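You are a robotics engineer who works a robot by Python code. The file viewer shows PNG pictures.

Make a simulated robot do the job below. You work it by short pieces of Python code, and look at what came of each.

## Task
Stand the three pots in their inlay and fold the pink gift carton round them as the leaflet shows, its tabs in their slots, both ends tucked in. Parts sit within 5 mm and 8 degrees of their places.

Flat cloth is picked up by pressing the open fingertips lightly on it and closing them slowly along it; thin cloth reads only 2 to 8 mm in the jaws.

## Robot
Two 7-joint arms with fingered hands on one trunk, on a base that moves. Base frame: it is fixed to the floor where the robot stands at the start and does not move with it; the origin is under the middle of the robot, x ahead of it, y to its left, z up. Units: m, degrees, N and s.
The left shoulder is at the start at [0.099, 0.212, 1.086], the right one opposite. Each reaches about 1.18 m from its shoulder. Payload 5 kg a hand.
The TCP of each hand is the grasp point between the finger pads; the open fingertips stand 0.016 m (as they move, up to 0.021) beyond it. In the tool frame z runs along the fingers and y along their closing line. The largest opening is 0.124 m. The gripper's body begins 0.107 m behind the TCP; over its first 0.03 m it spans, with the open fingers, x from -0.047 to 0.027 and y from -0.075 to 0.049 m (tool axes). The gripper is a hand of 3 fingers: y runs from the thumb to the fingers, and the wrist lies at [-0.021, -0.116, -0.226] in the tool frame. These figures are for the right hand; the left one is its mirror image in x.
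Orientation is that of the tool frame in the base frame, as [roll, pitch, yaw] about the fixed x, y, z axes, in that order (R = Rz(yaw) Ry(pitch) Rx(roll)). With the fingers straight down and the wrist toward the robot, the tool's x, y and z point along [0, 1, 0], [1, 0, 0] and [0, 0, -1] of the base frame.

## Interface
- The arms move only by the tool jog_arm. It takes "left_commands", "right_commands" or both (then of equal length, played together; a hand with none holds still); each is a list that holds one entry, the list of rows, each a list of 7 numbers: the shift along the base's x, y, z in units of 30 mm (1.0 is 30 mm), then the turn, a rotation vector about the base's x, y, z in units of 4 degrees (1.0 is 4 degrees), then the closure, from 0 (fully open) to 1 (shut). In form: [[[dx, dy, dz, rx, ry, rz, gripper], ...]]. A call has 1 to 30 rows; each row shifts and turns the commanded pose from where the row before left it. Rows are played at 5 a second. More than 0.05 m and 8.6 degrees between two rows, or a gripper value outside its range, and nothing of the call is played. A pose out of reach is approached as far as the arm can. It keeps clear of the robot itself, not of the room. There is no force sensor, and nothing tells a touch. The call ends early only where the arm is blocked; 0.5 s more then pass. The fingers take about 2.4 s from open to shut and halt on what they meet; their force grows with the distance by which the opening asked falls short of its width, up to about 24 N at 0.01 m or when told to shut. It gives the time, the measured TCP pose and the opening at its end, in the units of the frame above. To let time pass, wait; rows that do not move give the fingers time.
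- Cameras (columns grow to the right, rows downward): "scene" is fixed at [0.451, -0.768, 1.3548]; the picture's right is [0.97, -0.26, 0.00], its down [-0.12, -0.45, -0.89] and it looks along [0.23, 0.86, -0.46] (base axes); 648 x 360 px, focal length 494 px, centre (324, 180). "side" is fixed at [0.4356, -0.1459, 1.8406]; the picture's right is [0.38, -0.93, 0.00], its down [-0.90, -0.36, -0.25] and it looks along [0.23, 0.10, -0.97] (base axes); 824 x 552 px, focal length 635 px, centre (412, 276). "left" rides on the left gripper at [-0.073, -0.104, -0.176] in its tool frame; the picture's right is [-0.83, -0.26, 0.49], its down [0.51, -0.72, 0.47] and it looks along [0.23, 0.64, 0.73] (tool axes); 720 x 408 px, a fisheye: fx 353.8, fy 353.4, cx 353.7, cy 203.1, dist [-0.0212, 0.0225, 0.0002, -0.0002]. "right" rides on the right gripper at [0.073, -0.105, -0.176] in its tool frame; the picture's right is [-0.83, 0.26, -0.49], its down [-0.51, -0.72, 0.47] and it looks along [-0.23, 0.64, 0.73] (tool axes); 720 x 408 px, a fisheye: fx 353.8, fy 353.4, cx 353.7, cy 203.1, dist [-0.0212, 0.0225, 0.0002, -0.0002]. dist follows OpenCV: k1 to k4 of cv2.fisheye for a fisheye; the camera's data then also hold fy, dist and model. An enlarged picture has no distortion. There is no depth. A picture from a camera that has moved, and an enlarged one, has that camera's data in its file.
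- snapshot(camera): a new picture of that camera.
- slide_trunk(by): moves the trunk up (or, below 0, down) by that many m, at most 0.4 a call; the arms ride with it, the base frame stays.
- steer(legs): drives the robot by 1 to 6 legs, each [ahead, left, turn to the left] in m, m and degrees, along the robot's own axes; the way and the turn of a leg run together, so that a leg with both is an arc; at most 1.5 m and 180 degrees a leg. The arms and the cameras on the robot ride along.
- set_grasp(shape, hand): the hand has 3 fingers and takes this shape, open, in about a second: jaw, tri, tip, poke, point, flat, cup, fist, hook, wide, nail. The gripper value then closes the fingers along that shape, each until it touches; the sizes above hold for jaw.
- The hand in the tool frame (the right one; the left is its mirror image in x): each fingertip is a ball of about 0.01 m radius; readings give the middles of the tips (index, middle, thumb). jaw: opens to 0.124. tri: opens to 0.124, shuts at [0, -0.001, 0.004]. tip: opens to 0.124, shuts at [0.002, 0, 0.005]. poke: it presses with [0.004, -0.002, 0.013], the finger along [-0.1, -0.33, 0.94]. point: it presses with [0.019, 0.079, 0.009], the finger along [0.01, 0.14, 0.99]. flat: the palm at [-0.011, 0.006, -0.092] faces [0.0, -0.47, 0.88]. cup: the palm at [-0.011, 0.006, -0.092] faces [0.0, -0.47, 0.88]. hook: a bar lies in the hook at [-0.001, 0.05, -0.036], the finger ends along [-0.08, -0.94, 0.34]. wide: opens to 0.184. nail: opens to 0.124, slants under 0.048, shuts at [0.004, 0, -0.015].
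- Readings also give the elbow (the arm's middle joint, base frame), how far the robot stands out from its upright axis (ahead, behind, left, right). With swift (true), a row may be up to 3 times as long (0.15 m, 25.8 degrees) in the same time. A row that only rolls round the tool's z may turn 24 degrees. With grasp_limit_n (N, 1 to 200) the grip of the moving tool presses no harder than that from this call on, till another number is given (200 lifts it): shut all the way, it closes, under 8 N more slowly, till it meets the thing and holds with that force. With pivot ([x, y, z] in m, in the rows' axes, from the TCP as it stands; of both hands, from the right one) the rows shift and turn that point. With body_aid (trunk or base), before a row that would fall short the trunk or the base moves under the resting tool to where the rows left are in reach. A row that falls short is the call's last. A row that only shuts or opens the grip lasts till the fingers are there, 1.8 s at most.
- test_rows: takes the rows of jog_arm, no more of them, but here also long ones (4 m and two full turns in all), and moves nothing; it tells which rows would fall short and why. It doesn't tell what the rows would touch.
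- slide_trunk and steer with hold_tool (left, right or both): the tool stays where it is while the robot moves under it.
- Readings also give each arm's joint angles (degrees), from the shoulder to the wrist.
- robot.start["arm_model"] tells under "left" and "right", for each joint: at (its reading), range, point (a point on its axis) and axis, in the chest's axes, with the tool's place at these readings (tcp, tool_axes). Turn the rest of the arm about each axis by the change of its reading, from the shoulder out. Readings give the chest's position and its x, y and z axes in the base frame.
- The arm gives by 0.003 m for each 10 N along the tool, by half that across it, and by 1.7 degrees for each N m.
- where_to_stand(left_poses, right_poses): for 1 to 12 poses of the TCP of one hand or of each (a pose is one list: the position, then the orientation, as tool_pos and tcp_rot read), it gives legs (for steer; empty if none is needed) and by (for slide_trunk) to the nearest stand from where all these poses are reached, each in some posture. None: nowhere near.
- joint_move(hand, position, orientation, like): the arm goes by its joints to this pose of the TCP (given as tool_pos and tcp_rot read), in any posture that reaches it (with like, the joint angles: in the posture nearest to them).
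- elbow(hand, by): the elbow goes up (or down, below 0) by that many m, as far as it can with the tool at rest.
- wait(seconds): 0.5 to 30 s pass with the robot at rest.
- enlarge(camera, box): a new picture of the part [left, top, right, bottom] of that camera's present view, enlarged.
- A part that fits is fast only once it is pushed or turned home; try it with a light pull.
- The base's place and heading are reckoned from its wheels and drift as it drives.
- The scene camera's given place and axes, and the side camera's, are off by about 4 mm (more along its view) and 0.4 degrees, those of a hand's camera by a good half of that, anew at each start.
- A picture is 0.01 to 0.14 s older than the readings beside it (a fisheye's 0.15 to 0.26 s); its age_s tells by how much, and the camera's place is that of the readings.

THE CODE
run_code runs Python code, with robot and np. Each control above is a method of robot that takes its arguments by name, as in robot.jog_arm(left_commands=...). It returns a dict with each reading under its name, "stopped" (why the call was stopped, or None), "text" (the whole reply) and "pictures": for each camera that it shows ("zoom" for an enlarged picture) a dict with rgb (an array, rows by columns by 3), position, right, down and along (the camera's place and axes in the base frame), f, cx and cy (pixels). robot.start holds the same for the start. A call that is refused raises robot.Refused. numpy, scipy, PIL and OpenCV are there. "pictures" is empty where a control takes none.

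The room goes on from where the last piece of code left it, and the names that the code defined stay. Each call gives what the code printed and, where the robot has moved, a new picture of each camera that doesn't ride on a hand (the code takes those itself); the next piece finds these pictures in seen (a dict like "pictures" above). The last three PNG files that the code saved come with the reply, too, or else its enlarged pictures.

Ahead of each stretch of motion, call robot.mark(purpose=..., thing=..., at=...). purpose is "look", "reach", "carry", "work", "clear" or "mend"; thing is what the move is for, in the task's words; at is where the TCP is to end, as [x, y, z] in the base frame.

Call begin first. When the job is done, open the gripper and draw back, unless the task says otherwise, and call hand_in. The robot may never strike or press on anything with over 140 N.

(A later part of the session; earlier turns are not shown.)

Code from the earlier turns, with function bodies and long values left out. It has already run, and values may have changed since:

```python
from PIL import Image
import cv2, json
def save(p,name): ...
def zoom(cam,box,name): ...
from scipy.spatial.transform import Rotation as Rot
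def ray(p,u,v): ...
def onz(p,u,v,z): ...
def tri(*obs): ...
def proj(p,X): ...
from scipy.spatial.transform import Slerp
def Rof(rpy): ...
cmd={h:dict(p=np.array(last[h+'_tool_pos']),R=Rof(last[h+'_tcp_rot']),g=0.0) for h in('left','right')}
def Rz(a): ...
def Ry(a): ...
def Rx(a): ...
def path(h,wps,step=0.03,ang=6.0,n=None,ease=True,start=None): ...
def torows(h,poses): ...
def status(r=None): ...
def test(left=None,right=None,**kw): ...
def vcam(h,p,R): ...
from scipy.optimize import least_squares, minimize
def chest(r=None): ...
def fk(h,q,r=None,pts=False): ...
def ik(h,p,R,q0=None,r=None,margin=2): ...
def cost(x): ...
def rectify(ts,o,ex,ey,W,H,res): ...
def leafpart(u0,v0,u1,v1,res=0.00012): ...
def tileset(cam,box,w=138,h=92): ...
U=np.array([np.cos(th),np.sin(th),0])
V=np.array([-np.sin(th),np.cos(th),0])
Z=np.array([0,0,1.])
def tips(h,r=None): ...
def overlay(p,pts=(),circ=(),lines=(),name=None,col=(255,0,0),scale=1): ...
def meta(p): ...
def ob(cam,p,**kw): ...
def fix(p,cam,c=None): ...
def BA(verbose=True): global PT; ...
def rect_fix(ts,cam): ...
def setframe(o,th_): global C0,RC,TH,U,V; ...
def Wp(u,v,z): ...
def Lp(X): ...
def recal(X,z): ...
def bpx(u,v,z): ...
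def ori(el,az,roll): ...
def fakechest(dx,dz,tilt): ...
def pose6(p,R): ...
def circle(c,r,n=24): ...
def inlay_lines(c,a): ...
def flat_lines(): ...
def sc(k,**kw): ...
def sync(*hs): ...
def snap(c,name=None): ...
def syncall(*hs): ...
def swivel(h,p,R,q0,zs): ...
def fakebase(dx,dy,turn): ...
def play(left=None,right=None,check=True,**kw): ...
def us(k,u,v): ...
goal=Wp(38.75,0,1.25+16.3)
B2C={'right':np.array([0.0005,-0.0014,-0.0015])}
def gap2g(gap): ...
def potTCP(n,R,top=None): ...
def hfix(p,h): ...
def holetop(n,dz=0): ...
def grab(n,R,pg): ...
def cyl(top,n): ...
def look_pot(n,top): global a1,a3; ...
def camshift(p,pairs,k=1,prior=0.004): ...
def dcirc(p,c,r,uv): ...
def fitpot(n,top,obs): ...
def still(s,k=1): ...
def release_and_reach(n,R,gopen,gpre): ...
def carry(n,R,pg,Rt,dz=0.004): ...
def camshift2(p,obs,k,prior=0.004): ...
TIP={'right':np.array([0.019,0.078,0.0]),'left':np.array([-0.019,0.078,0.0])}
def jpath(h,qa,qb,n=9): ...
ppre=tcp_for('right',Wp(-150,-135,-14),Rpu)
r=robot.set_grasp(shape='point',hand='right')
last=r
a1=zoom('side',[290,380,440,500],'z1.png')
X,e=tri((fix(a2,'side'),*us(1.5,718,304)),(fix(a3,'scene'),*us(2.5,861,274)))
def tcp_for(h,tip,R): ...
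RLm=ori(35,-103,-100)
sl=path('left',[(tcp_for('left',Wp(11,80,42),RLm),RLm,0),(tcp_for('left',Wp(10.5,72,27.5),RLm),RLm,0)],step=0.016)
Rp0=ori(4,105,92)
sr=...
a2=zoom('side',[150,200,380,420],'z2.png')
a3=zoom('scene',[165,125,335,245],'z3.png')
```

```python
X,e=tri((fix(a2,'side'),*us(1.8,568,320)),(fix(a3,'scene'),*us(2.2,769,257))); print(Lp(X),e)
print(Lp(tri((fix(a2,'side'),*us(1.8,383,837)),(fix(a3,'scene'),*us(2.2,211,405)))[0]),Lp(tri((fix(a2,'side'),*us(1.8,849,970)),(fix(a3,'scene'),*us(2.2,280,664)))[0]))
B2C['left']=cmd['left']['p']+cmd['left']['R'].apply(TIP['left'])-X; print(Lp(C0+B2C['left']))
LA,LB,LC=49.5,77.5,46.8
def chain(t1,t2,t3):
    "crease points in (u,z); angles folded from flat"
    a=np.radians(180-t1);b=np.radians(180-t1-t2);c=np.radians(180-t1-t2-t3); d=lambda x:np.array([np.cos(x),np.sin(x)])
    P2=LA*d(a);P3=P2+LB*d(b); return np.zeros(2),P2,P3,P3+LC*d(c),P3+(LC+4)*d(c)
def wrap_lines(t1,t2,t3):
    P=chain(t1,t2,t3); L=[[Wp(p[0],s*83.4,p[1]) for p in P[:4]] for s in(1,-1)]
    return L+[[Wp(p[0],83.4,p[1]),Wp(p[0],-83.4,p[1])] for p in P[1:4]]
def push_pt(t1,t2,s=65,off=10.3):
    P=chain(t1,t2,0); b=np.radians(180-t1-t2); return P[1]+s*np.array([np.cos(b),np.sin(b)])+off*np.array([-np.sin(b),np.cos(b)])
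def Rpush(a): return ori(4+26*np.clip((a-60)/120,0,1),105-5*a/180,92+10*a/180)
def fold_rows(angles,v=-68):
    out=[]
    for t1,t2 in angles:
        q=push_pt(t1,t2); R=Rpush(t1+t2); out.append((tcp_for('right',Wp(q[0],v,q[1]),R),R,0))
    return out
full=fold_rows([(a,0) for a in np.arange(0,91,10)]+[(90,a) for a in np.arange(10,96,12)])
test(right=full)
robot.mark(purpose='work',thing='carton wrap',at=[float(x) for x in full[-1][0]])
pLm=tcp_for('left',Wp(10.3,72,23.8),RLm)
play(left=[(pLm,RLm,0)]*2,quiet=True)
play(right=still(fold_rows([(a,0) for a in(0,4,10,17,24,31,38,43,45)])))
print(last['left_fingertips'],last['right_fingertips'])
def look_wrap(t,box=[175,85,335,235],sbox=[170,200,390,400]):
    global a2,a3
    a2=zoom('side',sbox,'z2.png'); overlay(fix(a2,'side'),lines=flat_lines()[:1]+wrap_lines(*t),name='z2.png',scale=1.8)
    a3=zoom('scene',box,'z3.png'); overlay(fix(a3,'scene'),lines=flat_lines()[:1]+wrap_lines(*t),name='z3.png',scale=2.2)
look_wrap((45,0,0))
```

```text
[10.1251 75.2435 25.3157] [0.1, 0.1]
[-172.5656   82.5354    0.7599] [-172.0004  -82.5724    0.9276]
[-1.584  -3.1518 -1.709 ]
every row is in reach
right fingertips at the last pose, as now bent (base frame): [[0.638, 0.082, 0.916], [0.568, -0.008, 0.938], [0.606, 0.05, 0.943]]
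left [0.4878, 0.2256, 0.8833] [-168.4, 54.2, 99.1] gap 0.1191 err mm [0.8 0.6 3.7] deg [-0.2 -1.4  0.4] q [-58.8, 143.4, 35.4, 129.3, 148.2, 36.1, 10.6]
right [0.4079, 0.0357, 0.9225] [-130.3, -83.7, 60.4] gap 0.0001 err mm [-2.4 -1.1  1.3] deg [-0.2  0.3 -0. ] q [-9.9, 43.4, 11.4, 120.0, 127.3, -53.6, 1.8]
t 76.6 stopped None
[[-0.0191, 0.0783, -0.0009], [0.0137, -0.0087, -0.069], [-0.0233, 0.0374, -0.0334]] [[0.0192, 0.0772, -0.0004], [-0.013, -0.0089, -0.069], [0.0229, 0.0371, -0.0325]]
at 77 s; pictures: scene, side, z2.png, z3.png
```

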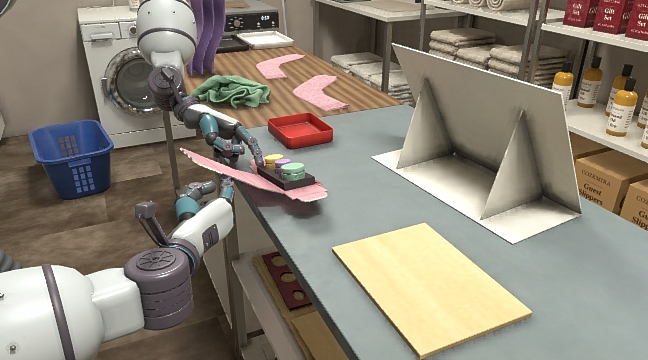

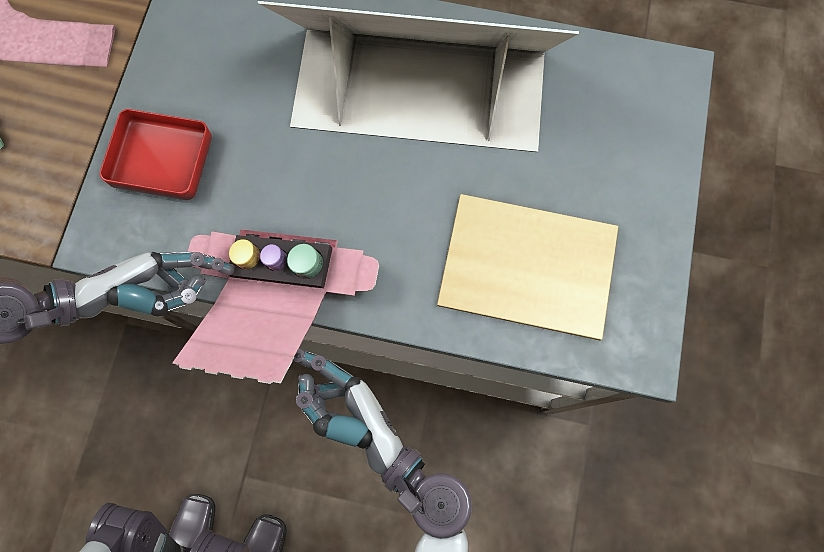

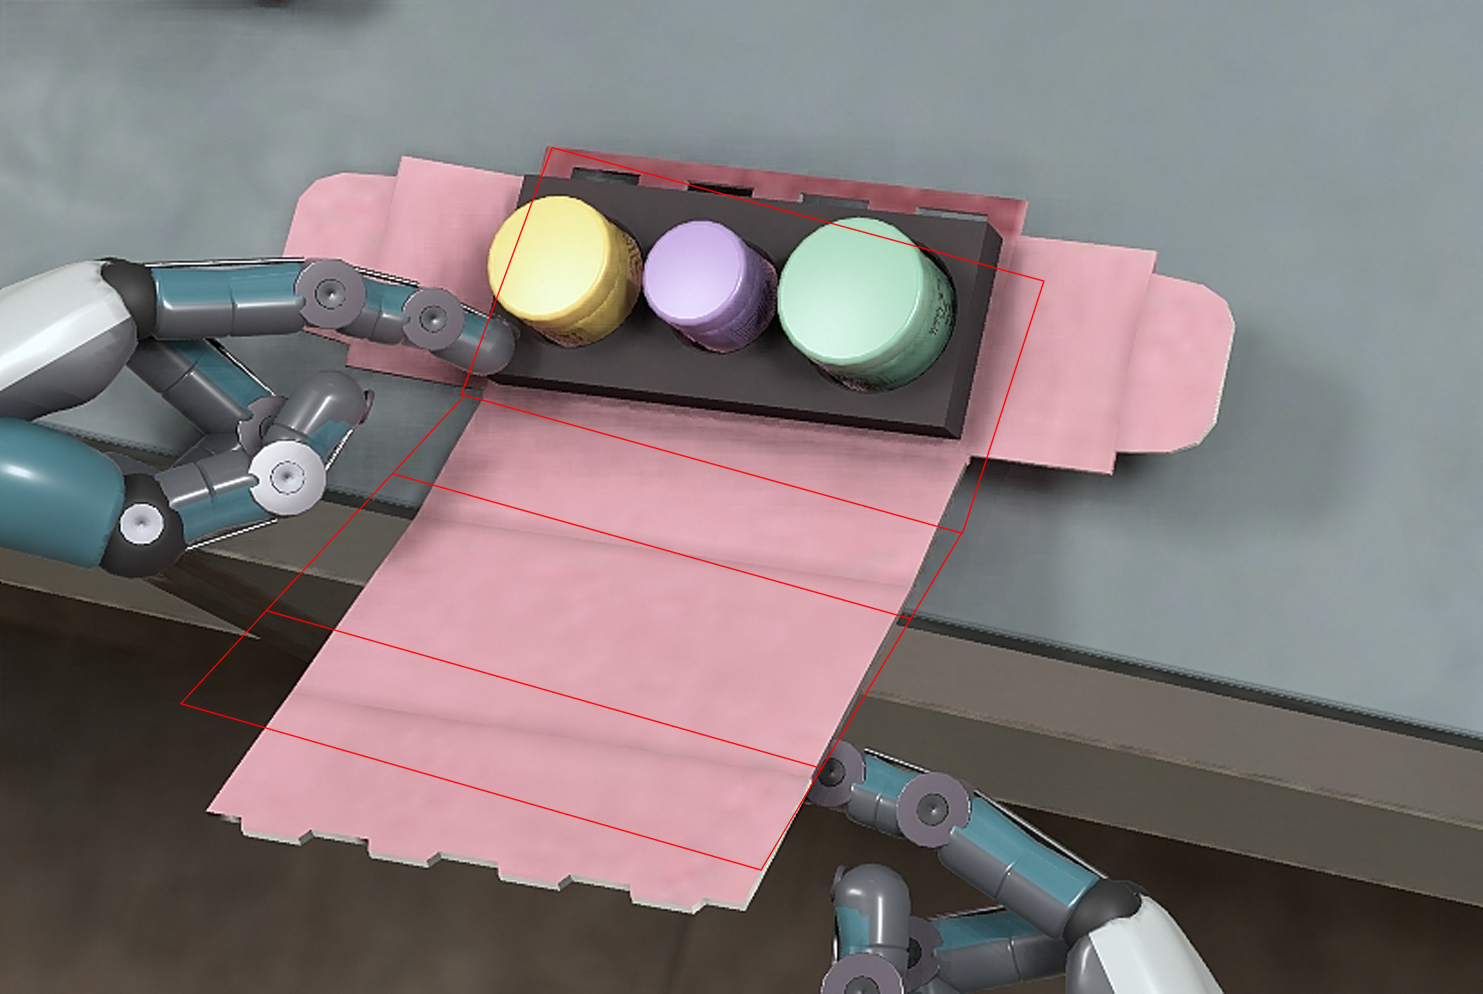

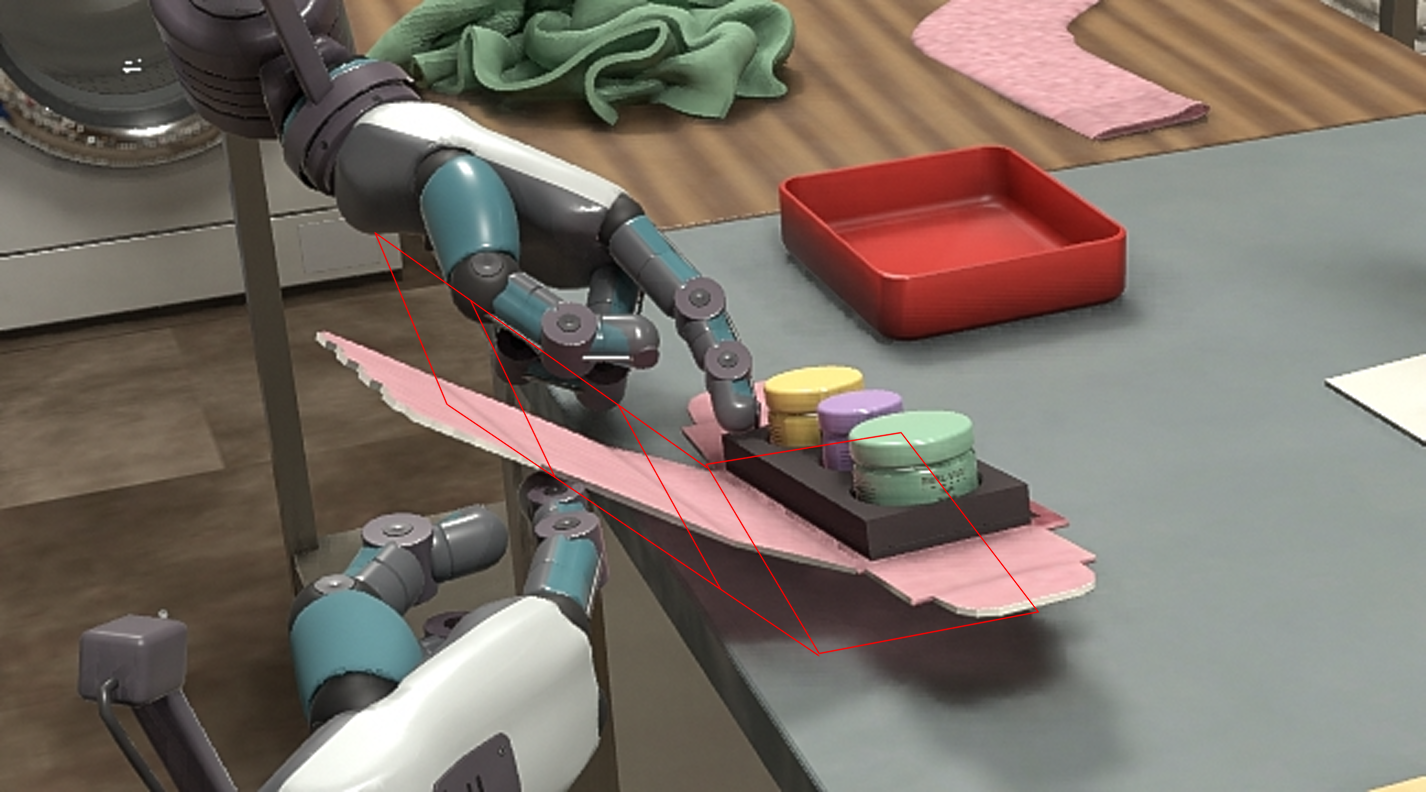

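```python
def model_pts(t1,t2,t3,eL=(0,0),eR=(0,0)):
    P=chain(t1,t2,t3); M={}
    for s,n,e in((1,'L',eL),(-1,'R',eR)):
        M['far'+n]=(86.3,84*s,1.25); M['C1'+n]=(0,84*s,1.25)
        for i,k in((1,'C2'),(2,'C3'),(3,'end')): M[k+n]=(P[i][0],83.4*s,P[i][1])
        a=np.radians(e[0]); b=np.radians(e[0]+e[1]); q=np.array([84+46*np.cos(a),46*np.sin(a)]); w=q+29.7*np.array([np.cos(b),np.sin(b)])
        M['ff'+n]=(74.9,s*q[0],q[1]+1.25*np.cos(a)); M['fn'+n]=(2.7,s*q[0],q[1]+1.25*np.cos(a))
        M['tf'+n]=(54.6,s*w[0],w[1]); M['tn'+n]=(23,s*w[0],w[1])
    return {k:np.array(v,float) for k,v in M.items()}
def fit_state(obs,x0,free):
    "x: du,dv,dz,rx,ry,rz,t1,t2,t3,eL0,eL1,eR0,eR1"
    x0=np.array(x0,float)
    def full(y): x=x0.copy(); x[free]=y; return x
    def world(x):
        M=model_pts(*x[6:9],x[9:11],x[11:13]); R=Rot.from_rotvec(np.radians(x[3:6])); return {k:Wp(*(R.apply(v)+x[:3])) for k,v in M.items()}
    def f(y):
        Wd=world(full(y)); return np.r_[np.concatenate([proj(p,Wd[n])[0]-us(k,*uv) for p,k,D in obs for n,uv in D.items()]),(y-x0[free])*0.01]
    s=least_squares(f,x0[free],loss='soft_l1'); x=full(s.x); print('state',x.round(1),'max res',np.abs(s.fun).max().round(1)); return x
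x=fit_state([(fix(a2,'side'),1.8,dict(farL=(548,146),farR=(1027,202),ffL=(402,156),ffR=(1156,252),fnR=(1112,474),C1R=(969,460),C1L=(484,388),endL=(206,811),endR=(744,909),C3R=(810,778))),
 (fix(a3,'scene'),2.2,dict(ffR=(1096,560),fnR=(912,602),farR=(1069,523),C1R=(860,570),endL=(323,331),C2R=(735,541),fnL=(683,429)))],[0,0,10,-10,10,5,20,15,0,10,0,0,0],[0,1,2,3,4,5,6,7,8,9,11])
print(last['left_tool_pos'],Lp(tips('left')),Lp(tips('right')))
```

```text
state [  8.6  -3.9  15.4 -11.5  -0.2   5.2  26.2   6.8  -1.6  10.7   0.    0.2   0. ] max res 4.6
[0.4878, 0.2256, 0.8833] [[ 10.085   70.5119  28.3185]
 [-65.3298 154.6662  50.9707]
 [-24.7693  98.9986  55.1585]] [[ -92.5087  -70.2144   73.3728]
 [-161.7643 -159.4468   53.4419]
 [-123.5189 -110.2614   82.6847]]
at 77 s; pictures: none, as the robot has not moved
```

```python
s=fold_rows([(a,0) for a in(42,37,31,25,19,13,9,7)])
robot.mark(purpose='mend',thing='carton',at=[float(x) for x in s[-1][0]])
play(right=still(s))
look_wrap((14,0,0),box=[165,115,335,240],sbox=[160,200,390,420])
print(Lp(tips('left')),Lp(tips('right')))
```

```text
left [0.4871, 0.2256, 0.8819] [-168.3, 54.3, 98.8] gap 0.0 err mm [0.1 0.6 2.3] deg [-0.3 -1.4  0. ] q [-58.8, 143.5, 35.3, 129.2, 148.1, 35.9, 10.6]
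right [0.3849, 0.0323, 0.8502] [-151.5, -85.2, 82.6] gap 0.119 err mm [-0.1 -0.1  1.9] deg [-0.2 -0.2 -0.1] q [-9.7, 37.9, 8.4, 112.6, 126.9, -59.5, -9.0]
t 79.0 stopped None
[[  8.3971  69.4235  25.4449]
 [-65.5688 154.7803  49.453 ]
 [-25.3755  98.8516  53.7024]] [[-116.7447  -69.6586    4.5009]
 [-183.3447 -160.0094  -19.1037]
 [-147.3488 -110.3648   12.1496]]
at 79 s; pictures: scene, side, z2.png, z3.png
```

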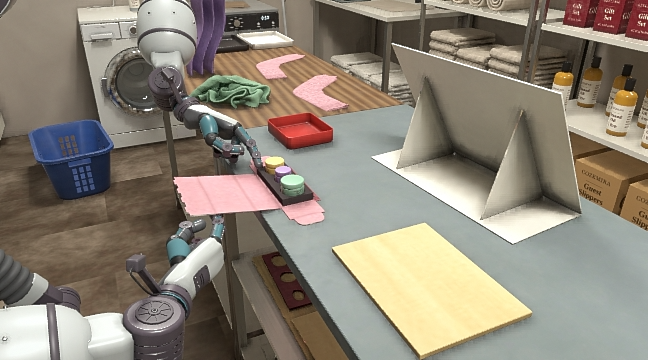

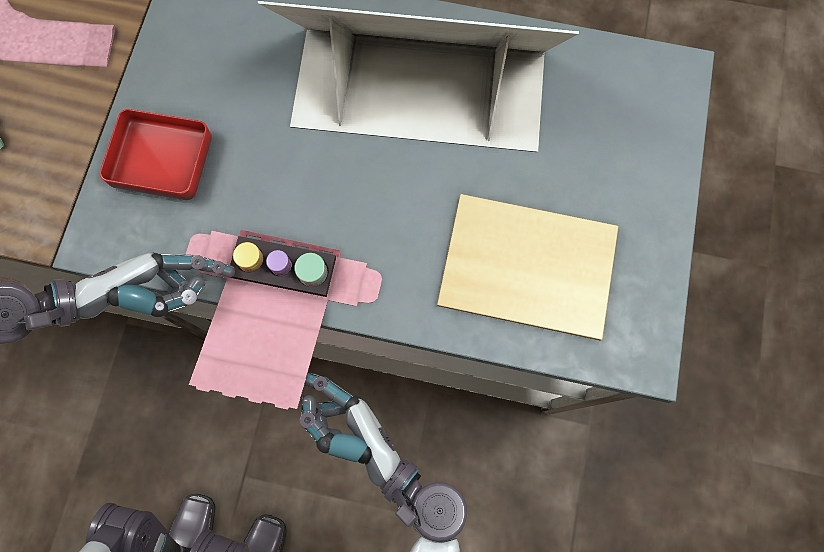

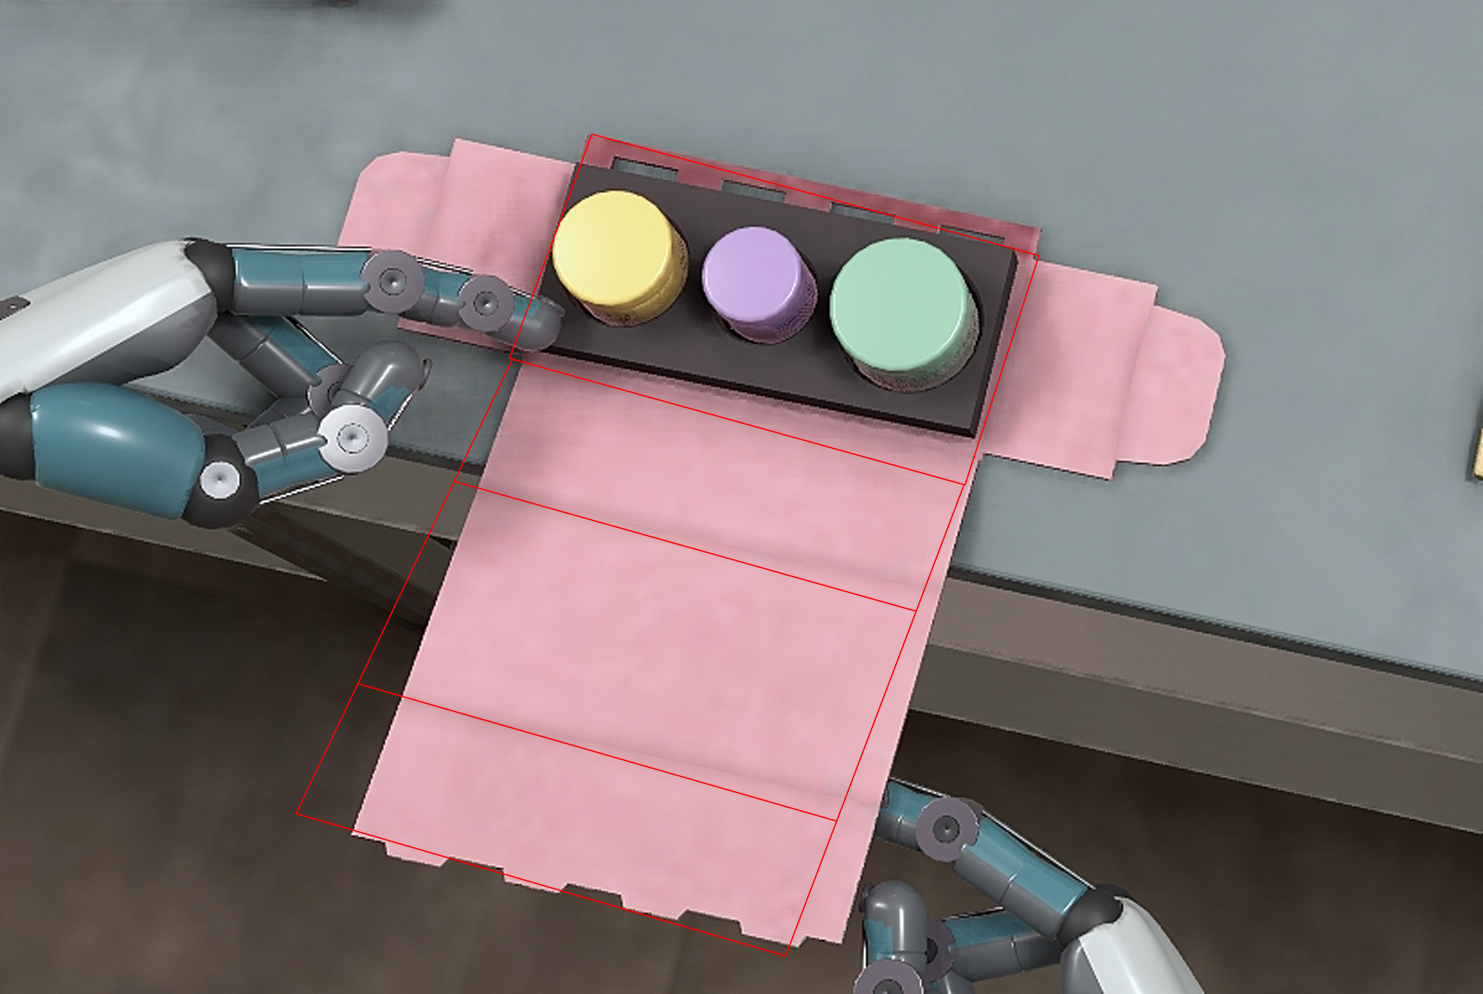

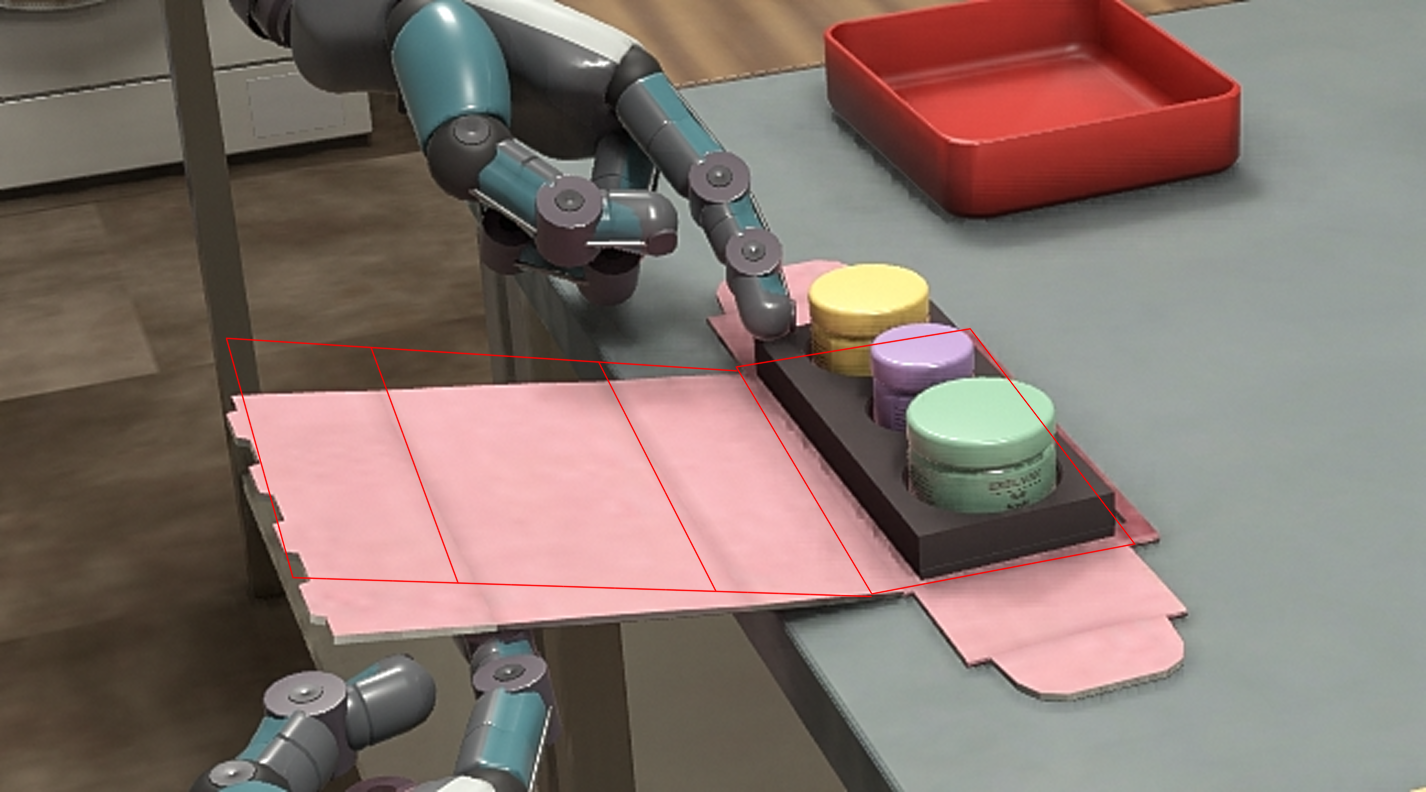

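```python
D2=fix(a2,'side');S3=fix(a3,'scene')
x=fit_state([(D2,1.8,dict(farL=(589,135),farR=(1041,228),ffL=(456,139),ffR=(1157,285),fnR=(1111,478),C1R=(979,458),C1L=(519,359),endL=(352,833),endR=(841,942))),
 (S3,2.2,dict(ffR=(1187,612),fnR=(968,663),farR=(1159,539),C1R=(905,594),endL=(232,397),endR=(333,635),fnL=(707,319),C3R=(497,626)))],[0,0,0,0,0,4,7,0,0,0,0,0,0],[0,1,2,3,4,5,6,7,8,9,11])
C0old,THold=C0.copy(),TH
setframe(Wp(x[0],x[1],0),TH+np.radians(x[5]))
for a,b in[((1016,256),(1114,494)),((972,427),(919,537))]: print(Lp(tri((D2,*us(1.8,*a)),(S3,*us(2.2,*b)))[0]))
print(Lp(onz(D2,*us(1.8,575,165),C0[2]+0.0175)))
print(Lp(tri((D2,*us(1.8,535,326)),(S3,*us(2.2,769,313)))[0]),Lp(tips('right')))
```

```text
state [ 5.1 -2.8 -1.2 -0.5  0.8  3.4  0.3 13.1 -3.9  1.6  0.  -0.   0. ] max res 2.3
[ 70.4972 -81.4326  17.9639]
[  6.6868 -81.0917  17.5705]
[69.3754 78.5773 17.5   ]
[ 8.5583 72.4224 26.6198] [[-125.6319  -59.4083    4.5009]
 [-197.5211 -145.6102  -19.1037]
 [-158.6179  -98.2094   12.1496]]
at 79 s; pictures: none, as the robot has not moved
```

```python
def section(ts,v,u0,u1,z0,z1,res=0.2,name='sec.png',marks=(),lines=()):
    im=rectify(ts,Wp(u0,v,z1),U,-Z,(u1-u0)/1000,(z1-z0)/1000,res/1000)
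    f=lambda u,z:(int(round((u-u0)/res)),int(round((z1-z)/res)))
    for u in range(int(np.ceil(u0/10))*10,int(u1),10):
        for z in range(int(np.ceil(z0/10))*10,int(z1),10):
            cv2.drawMarker(im,f(u,z),(0,255,255) if (u%50 or z%50) else (0,0,255),cv2.MARKER_CROSS,5 if (u%50 or z%50) else 13,1)
    for L in lines: cv2.polylines(im,[np.array([f(*p) for p in L],np.int32)],False,(255,0,0),1,cv2.LINE_AA)
    for u,z,r in marks: cv2.circle(im,f(u,z),int(r/res),(0,255,0),1,cv2.LINE_AA)
    Image.fromarray(im).save(name); return im
def scene_tiles(u0,u1,z0,z1,v=-83.4,cam='scene',w=108,h=60):
    c=proj(fix(seen[cam],cam),[Wp(u,v,z) for u in(u0,u1) for z in(z0,z1)])
    return [fix(t,cam) for t in tileset(cam,[c[:,0].min()-2,c[:,1].min()-2,c[:,0].max()+2,c[:,1].max()+2],w,h)]
ts=scene_tiles(-190,100,-20,50); im=section(ts,-83.4,-190,100,-20,50)
```

```text
at 79 s; pictures: sec.png
```

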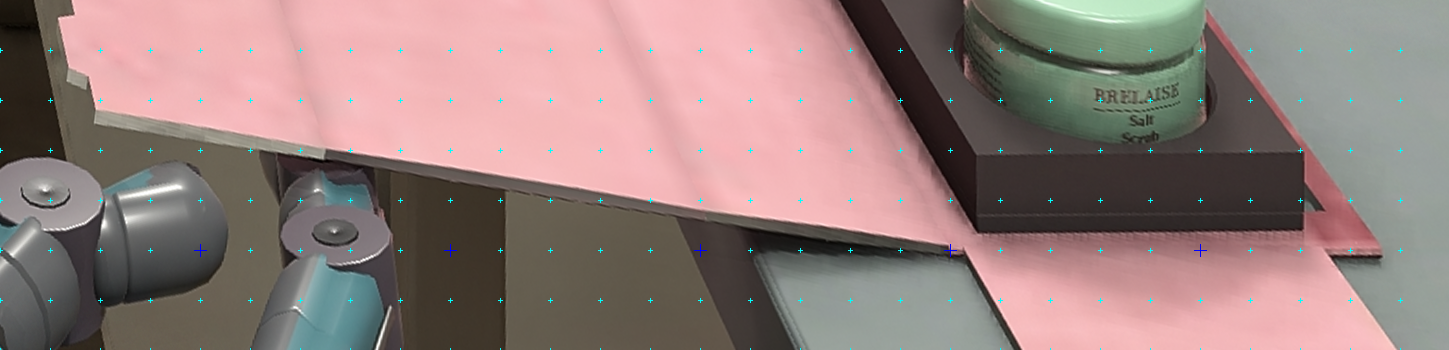

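```python
SPH_POINT=np.array([[19,78,0,9],[19,75.5,-16,11.5],[19,65,-43,12.5],[19,52,-68,11],[17,40,-92,14],[23,37,-33,11],[23,15,-35,15],[20,-8,-65,17],[10,-25,-100,22],[-15,21,-31,14],[-14,-13,-36,13],[-14,30,-60,11],[-12,40,-90,14],[-5,15,-110,30],[-8,-20,-135,35],[-15,-60,-165,36],[-21,-116,-226,62],[73,-105,-176,26]],float)
def spheres(h,p,R,S=SPH_POINT):
    c=S[:,:3]*([1,1,1] if h=='right' else [-1,1,1])/1000
    return Lp(np.array(p)-B2C[h]+R.apply(c)),S[:,3]
def dpanel(c,a,b,hw=83.4):
    d=b-a; t=np.clip(((c[:,[0,2]]-a)@d)/(d@d),0,1); e=c[:,[0,2]]-a-t[:,None]*d
    return np.sqrt((e**2).sum(1)+np.maximum(0,np.abs(c[:,1])-hw)**2)-1.25
def dwrap(c,r,t):
    P=chain(*t); return np.min([dpanel(c,P[i],P[j]) for i,j in((0,1),(1,2),(2,4))],0)-r
TE=Lp(np.array([[0.4704,0.4875,0.86],[0.6379,-0.4613,0.86]])); print(TE)
def dtable(c,r):
    ue=np.interp(c[:,1],TE[::-1,1],TE[::-1,0]); return np.hypot(np.maximum(0,ue-c[:,0]),np.maximum(0,c[:,2]+1.25))-r
def push3(t,s3,off=10):
    P=chain(*t); b=np.radians(180-sum(t)); return P[2]+s3*np.array([np.cos(b),np.sin(b)])+off*np.array([-np.sin(b),np.cos(b)])
def RA(a): return ori(np.interp(a,[0,30,90,130,185],[-22,-15,8,22,42]),np.interp(a,[0,90,185],[98,92,92]),np.interp(a,[0,90,185],[88,95,108]))
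states=[(8.4,0,0),(14,3,1),(22,9,2),(32,12,3)]+[(a,12,3) for a in(42,52,62,72,82,92,100)]+[(102,a,4) for a in(20,31,42,53,64,73,79)]
def rowsA(states,v=45,s3=22):
    out=[]
    for t in states:
        q=push3(t,s3); R=RA(sum(t)); out.append((tcp_for('right',Wp(q[0],v,q[1]),R),R,0))
    return out
A=rowsA(states); q=last['right_joint angles']
for t,(p,R,g) in zip(states,A):
    c,r=spheres('right',p,R); d=dwrap(c,r,t); q,e,a=ik('right',p,R,q); print(t,c[0].round(),'wrap',d[:3].round(1),'rest',d[3:].min().round(1),d[3:].argmin()+3,'table',dtable(c,r).min().round(),'wrist',c[16].round(),q.round(),round(e,1))
```

```text
[[ -39.1093  358.2412   -1.7788]
 [ -37.8775 -605.2297   -1.7788]]
(8.4, 0, 0) [-149.   45.   12.] wrap [-0.3  2.8 12.2] rest 12.2 5 table 99.0 wrist [-315. -175. -107.] [-10.  20.  -0. 111. 135. -62. -14.] 0.0
(14, 3, 1) [-146.   45.   32.] wrap [-0.3  2.1 11.4] rest 15.8 5 table 100.0 wrist [-314. -179.  -77.] [-11.  22.   1. 115. 133. -58. -12.] 0.0
(22, 9, 2) [-136.   45.   62.] wrap [-0.3  0.9  9.5] rest 21.2 5 table 104.0 wrist [-308. -184.  -29.] [-12.  25.   1. 121. 130. -52.  -7.] 0.0
(32, 12, 3) [-120.   45.   89.] wrap [-0.2 -0.4  7.2] rest 18.8 3 table 109.0 wrist [-296. -189.   22.] [-11.  30.   2. 126. 125. -45.  -1.] 0.0
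(42, 12, 3) [-103.   45.  109.] wrap [-0.3 -1.   6.1] rest 17.7 3 table 108.0 wrist [-281. -191.   59.] [ -9.  35.   1. 129. 120. -40.   5.] 0.0
(52, 12, 3) [-82.  45. 125.] wrap [-0.3 -1.3  5.7] rest 17.6 3 table 110.0 wrist [-264. -192.   93.] [ -7.  40.   0. 132. 115. -35.  13.] 0.0
(62, 12, 3) [-59.  45. 137.] wrap [-0.2 -1.3  6.1] rest 18.5 3 table 114.0 wrist [-244. -192.  123.] [ -3.  46.  -2. 133. 109. -30.  21.] 0.0
(72, 12, 3) [-35.  45. 146.] wrap [-0.3 -1.   7.2] rest 20.5 3 table 119.0 wrist [-222. -190.  149.] [  2.  51.  -5. 134. 101. -27.  32.] 0.0
(82, 12, 3) [ -9.  45. 149.] wrap [-0.3 -0.4  8.7] rest 22.9 3 table 118.0 wrist [-198. -188.  171.] [  8.  53.  -8. 133.  92. -28.  43.] 0.0
(92, 12, 3) [ 17.  45. 149.] wrap [-0.2  0.3 10.7] rest 26.0 3 table 118.0 wrist [-172. -185.  189.] [ 14.  53. -11. 132.  84. -32.  52.] 0.0
(100, 12, 3) [ 38.  45. 145.] wrap [-0.2  1.1 12.6] rest 28.8 3 table 117.0 wrist [-152. -181.  199.] [ 19.  52. -13. 131.  80. -35.  57.] 0.0
(102, 20, 4) [ 56.  45. 138.] wrap [-0.3  2.4 15.6] rest 32.1 12 table 114.0 wrist [-134. -175.  212.] [ 23.  52. -15. 130.  74. -40.  61.] 0.0
(102, 31, 4) [ 72.  45. 127.] wrap [-0.3  3.8 18.8] rest 33.1 9 table 108.0 wrist [-118. -168.  221.] [ 27.  51. -17. 129.  70. -44.  65.] 0.0
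(102, 42, 4) [ 86.  45. 114.] wrap [-0.2  5.2 21.9] rest 27.0 9 table 98.0 wrist [-105. -158.  226.] [ 31.  50. -19. 128.  65. -49.  67.] 0.0
(102, 53, 4) [97. 45. 98.] wrap [-0.3  6.5 24.5] rest 20.4 9 table 87.0 wrist [ -94. -147.  228.] [ 33.  48. -21. 127.  61. -53.  70.] 0.0
(102, 64, 4) [105.  45.  81.] wrap [-0.2  7.5 26.3] rest 13.0 9 table 73.0 wrist [ -86. -135.  227.] [ 36.  47. -24. 126.  56. -57.  71.] 0.0
(102, 73, 4) [109.  45.  66.] wrap [-0.3  8.1 26.9] rest 6.5 9 table 58.0 wrist [ -82. -123.  225.] [ 37.  46. -25. 126.  53. -60.  73.] 0.0
(102, 79, 4) [111.  45.  55.] wrap [-0.3  8.3 26.9] rest 1.9 9 table 47.0 wrist [ -81. -115.  223.] [ 38.  46. -26. 126.  50. -61.  74.] 0.0
at 79 s; pictures: none, as the robot has not moved
```

```python
def RA(a): return ori(np.interp(a,[0,30,90,130,185],[-22,-17,6,22,48]),np.interp(a,[0,50,110,185],[96,86,84,92]),np.interp(a,[0,90,185],[88,95,112]))
A=rowsA(states)
tipL=np.array([8.5,72.4,26.6])   # measured, pressed by about 2.8 mm
pl0=cmd['left']['p'].copy(); mv=lambda u,v,z:(u*U+v*V+z*Z)/1000
sl=[(pl0+mv(0,0.5,3.8),RLm,0),(pl0+mv(6.5,1.5,3.8),RLm,0),(pl0+mv(7,1.5,1),RLm,0),(pl0+mv(6,3,-3),RLm,0),(pl0+mv(5.3,4.2,-5.5),RLm,0)]
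Rm=Slerp([0,1],Rot.concatenate([cmd['right']['R'],A[0][1]]))
sr=path('right',[(tcp_for('right',Wp(-135,-30,-8),Rm(0.6)),Rm(0.6),0),(A[0][0]-[0,0,0.006],A[0][1],0)],n=7)
for p,R,g in sr:
    c,r=spheres('right',p,R); print(dwrap(c,r,(8.4,0.8,0)).min().round(1),end=' ')
robot.mark(purpose='work',thing='carton wrap',at=[float(x) for x in A[-1][0]])
play(left=sl,right=sr+A[1:7]+[A[6]])
print(Lp(tips('left'))[0],Lp(tips('right'))[0],last['left_fingertips'][0])
look_wrap(states[6],box=[190,70,350,235],sbox=[160,190,390,380])
```

```text
6.8 14.5 18.5 17.9 14.6 9.9 7.1 left [0.4936, 0.2289, 0.8791] [-170.3, 54.5, 97.2] gap 0.0 err mm [ 2.2 -1.2  5. ] deg [-0.3 -2.6  0. ] q [-59.6, 142.7, 35.7, 128.1, 145.9, 35.4, 11.0]
right [0.4248, 0.1676, 0.9837] [-102.6, -86.0, 17.4] gap 0.0001 err mm [ 0.   0.3 -0.4] deg [ 0.2 -0.1 -0.2] q [-5.9, 45.3, -5.4, 136.2, 102.5, -18.5, 25.4]
t 83.0 stopped None
[16.091  73.8637 25.6191] [-60.3746  44.3768 135.961 ] [-0.0195, 0.0792, -0.0003]
at 83 s; pictures: scene, side, z2.png, z3.png
```

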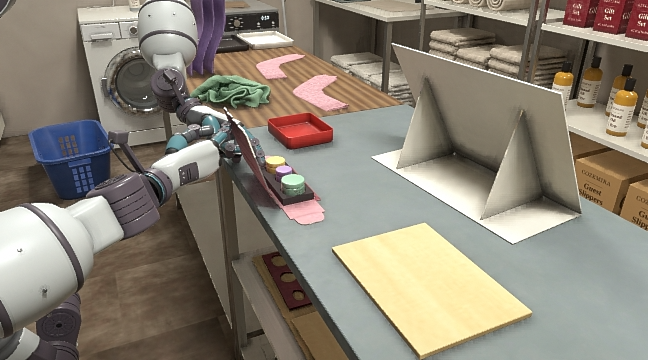

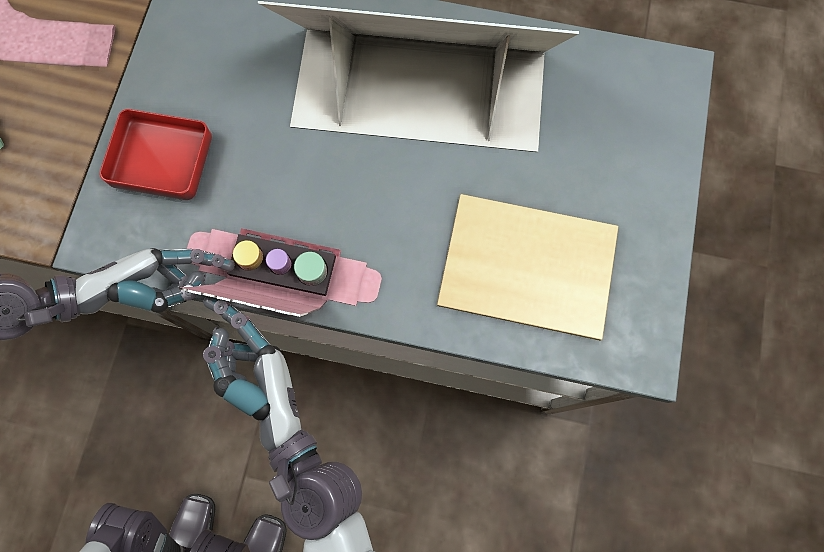

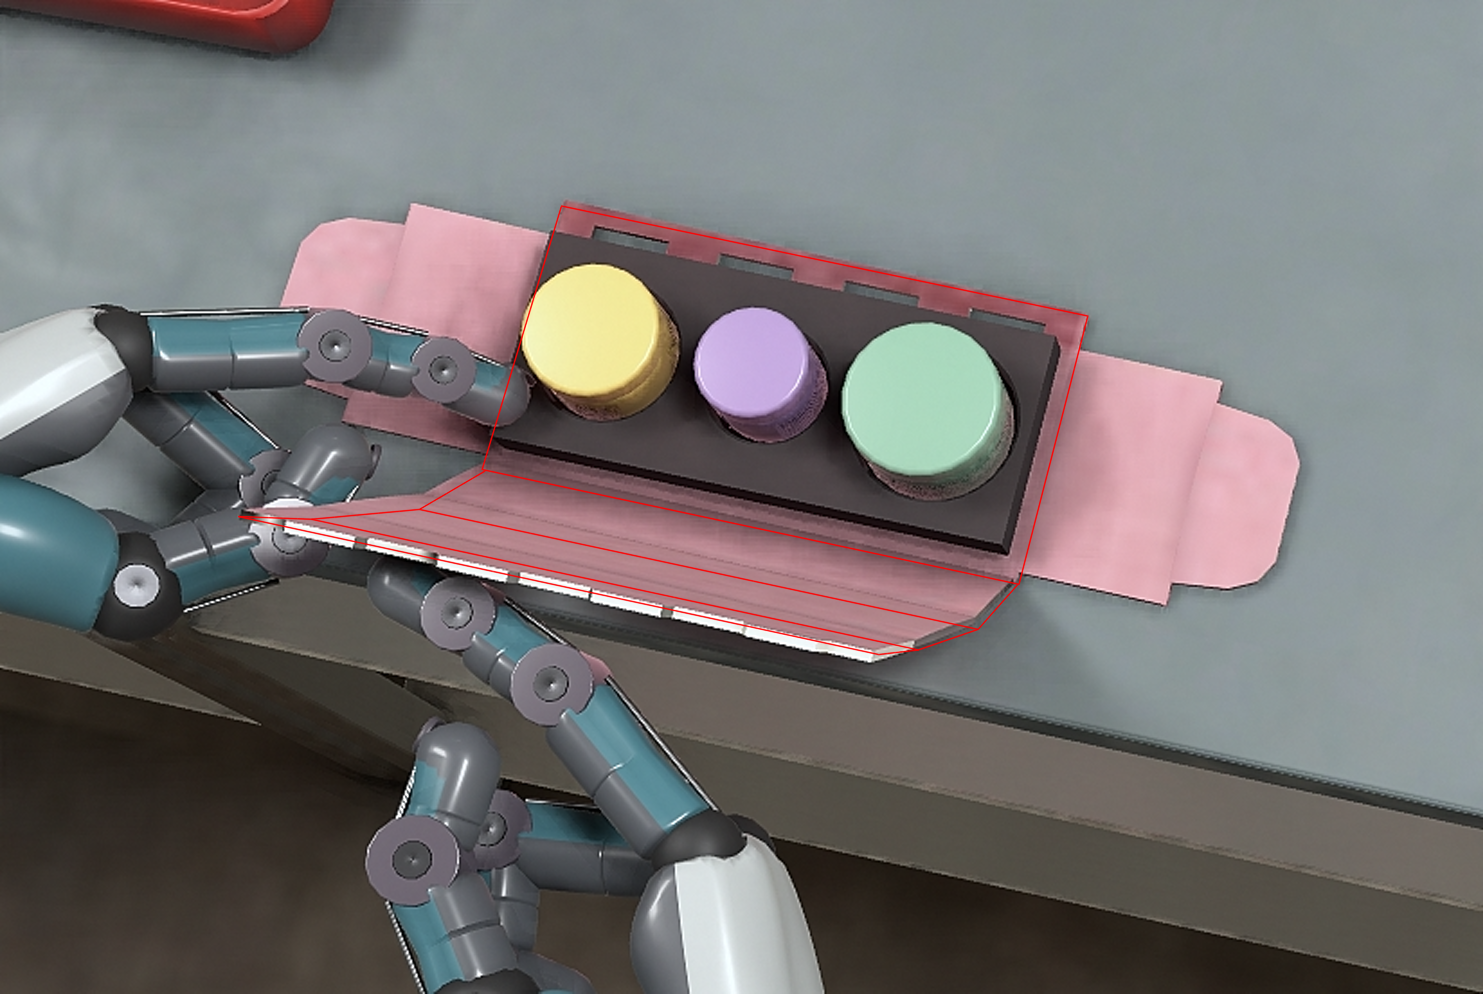

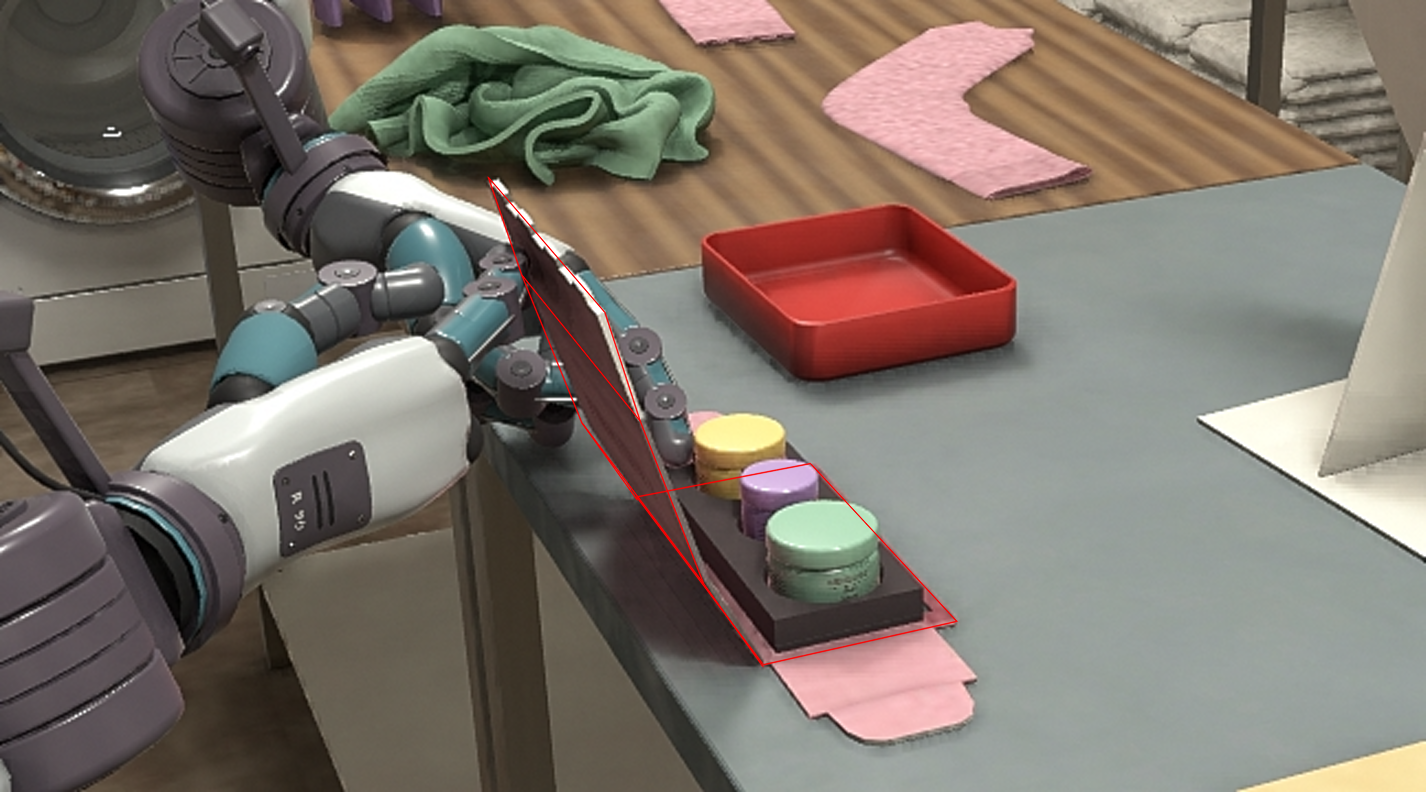

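```python
play(right=A[7:13]+[A[12]])
print(Lp(tips('left'))[0],Lp(tips('right'))[0],last['left_fingertips'][0])
look_wrap(states[12],box=[215,85,375,235],sbox=[160,160,390,350])
```

```text
left [0.4949, 0.2293, 0.8801] [-170.3, 54.5, 97.2] gap 0.0 err mm [ 3.5 -0.8  6. ] deg [-0.3 -2.6  0. ] q [-59.8, 142.6, 35.8, 128.0, 145.8, 35.2, 11.1]
right [0.5521, 0.1884, 0.9872] [-154.5, -62.0, 68.2] gap 0.0001 err mm [-1.5  0.9 -0.1] deg [ 0.3 -0.4 -0. ] q [25.4, 45.7, -14.4, 132.4, 57.8, -49.8, 75.0]
t 85.0 stopped None
[16.0602 73.7599 26.6229] [ 69.0644  45.8001 125.9867] [-0.0197, 0.0779, 0.0002]
at 85 s; pictures: scene, side, z2.png, z3.png
```

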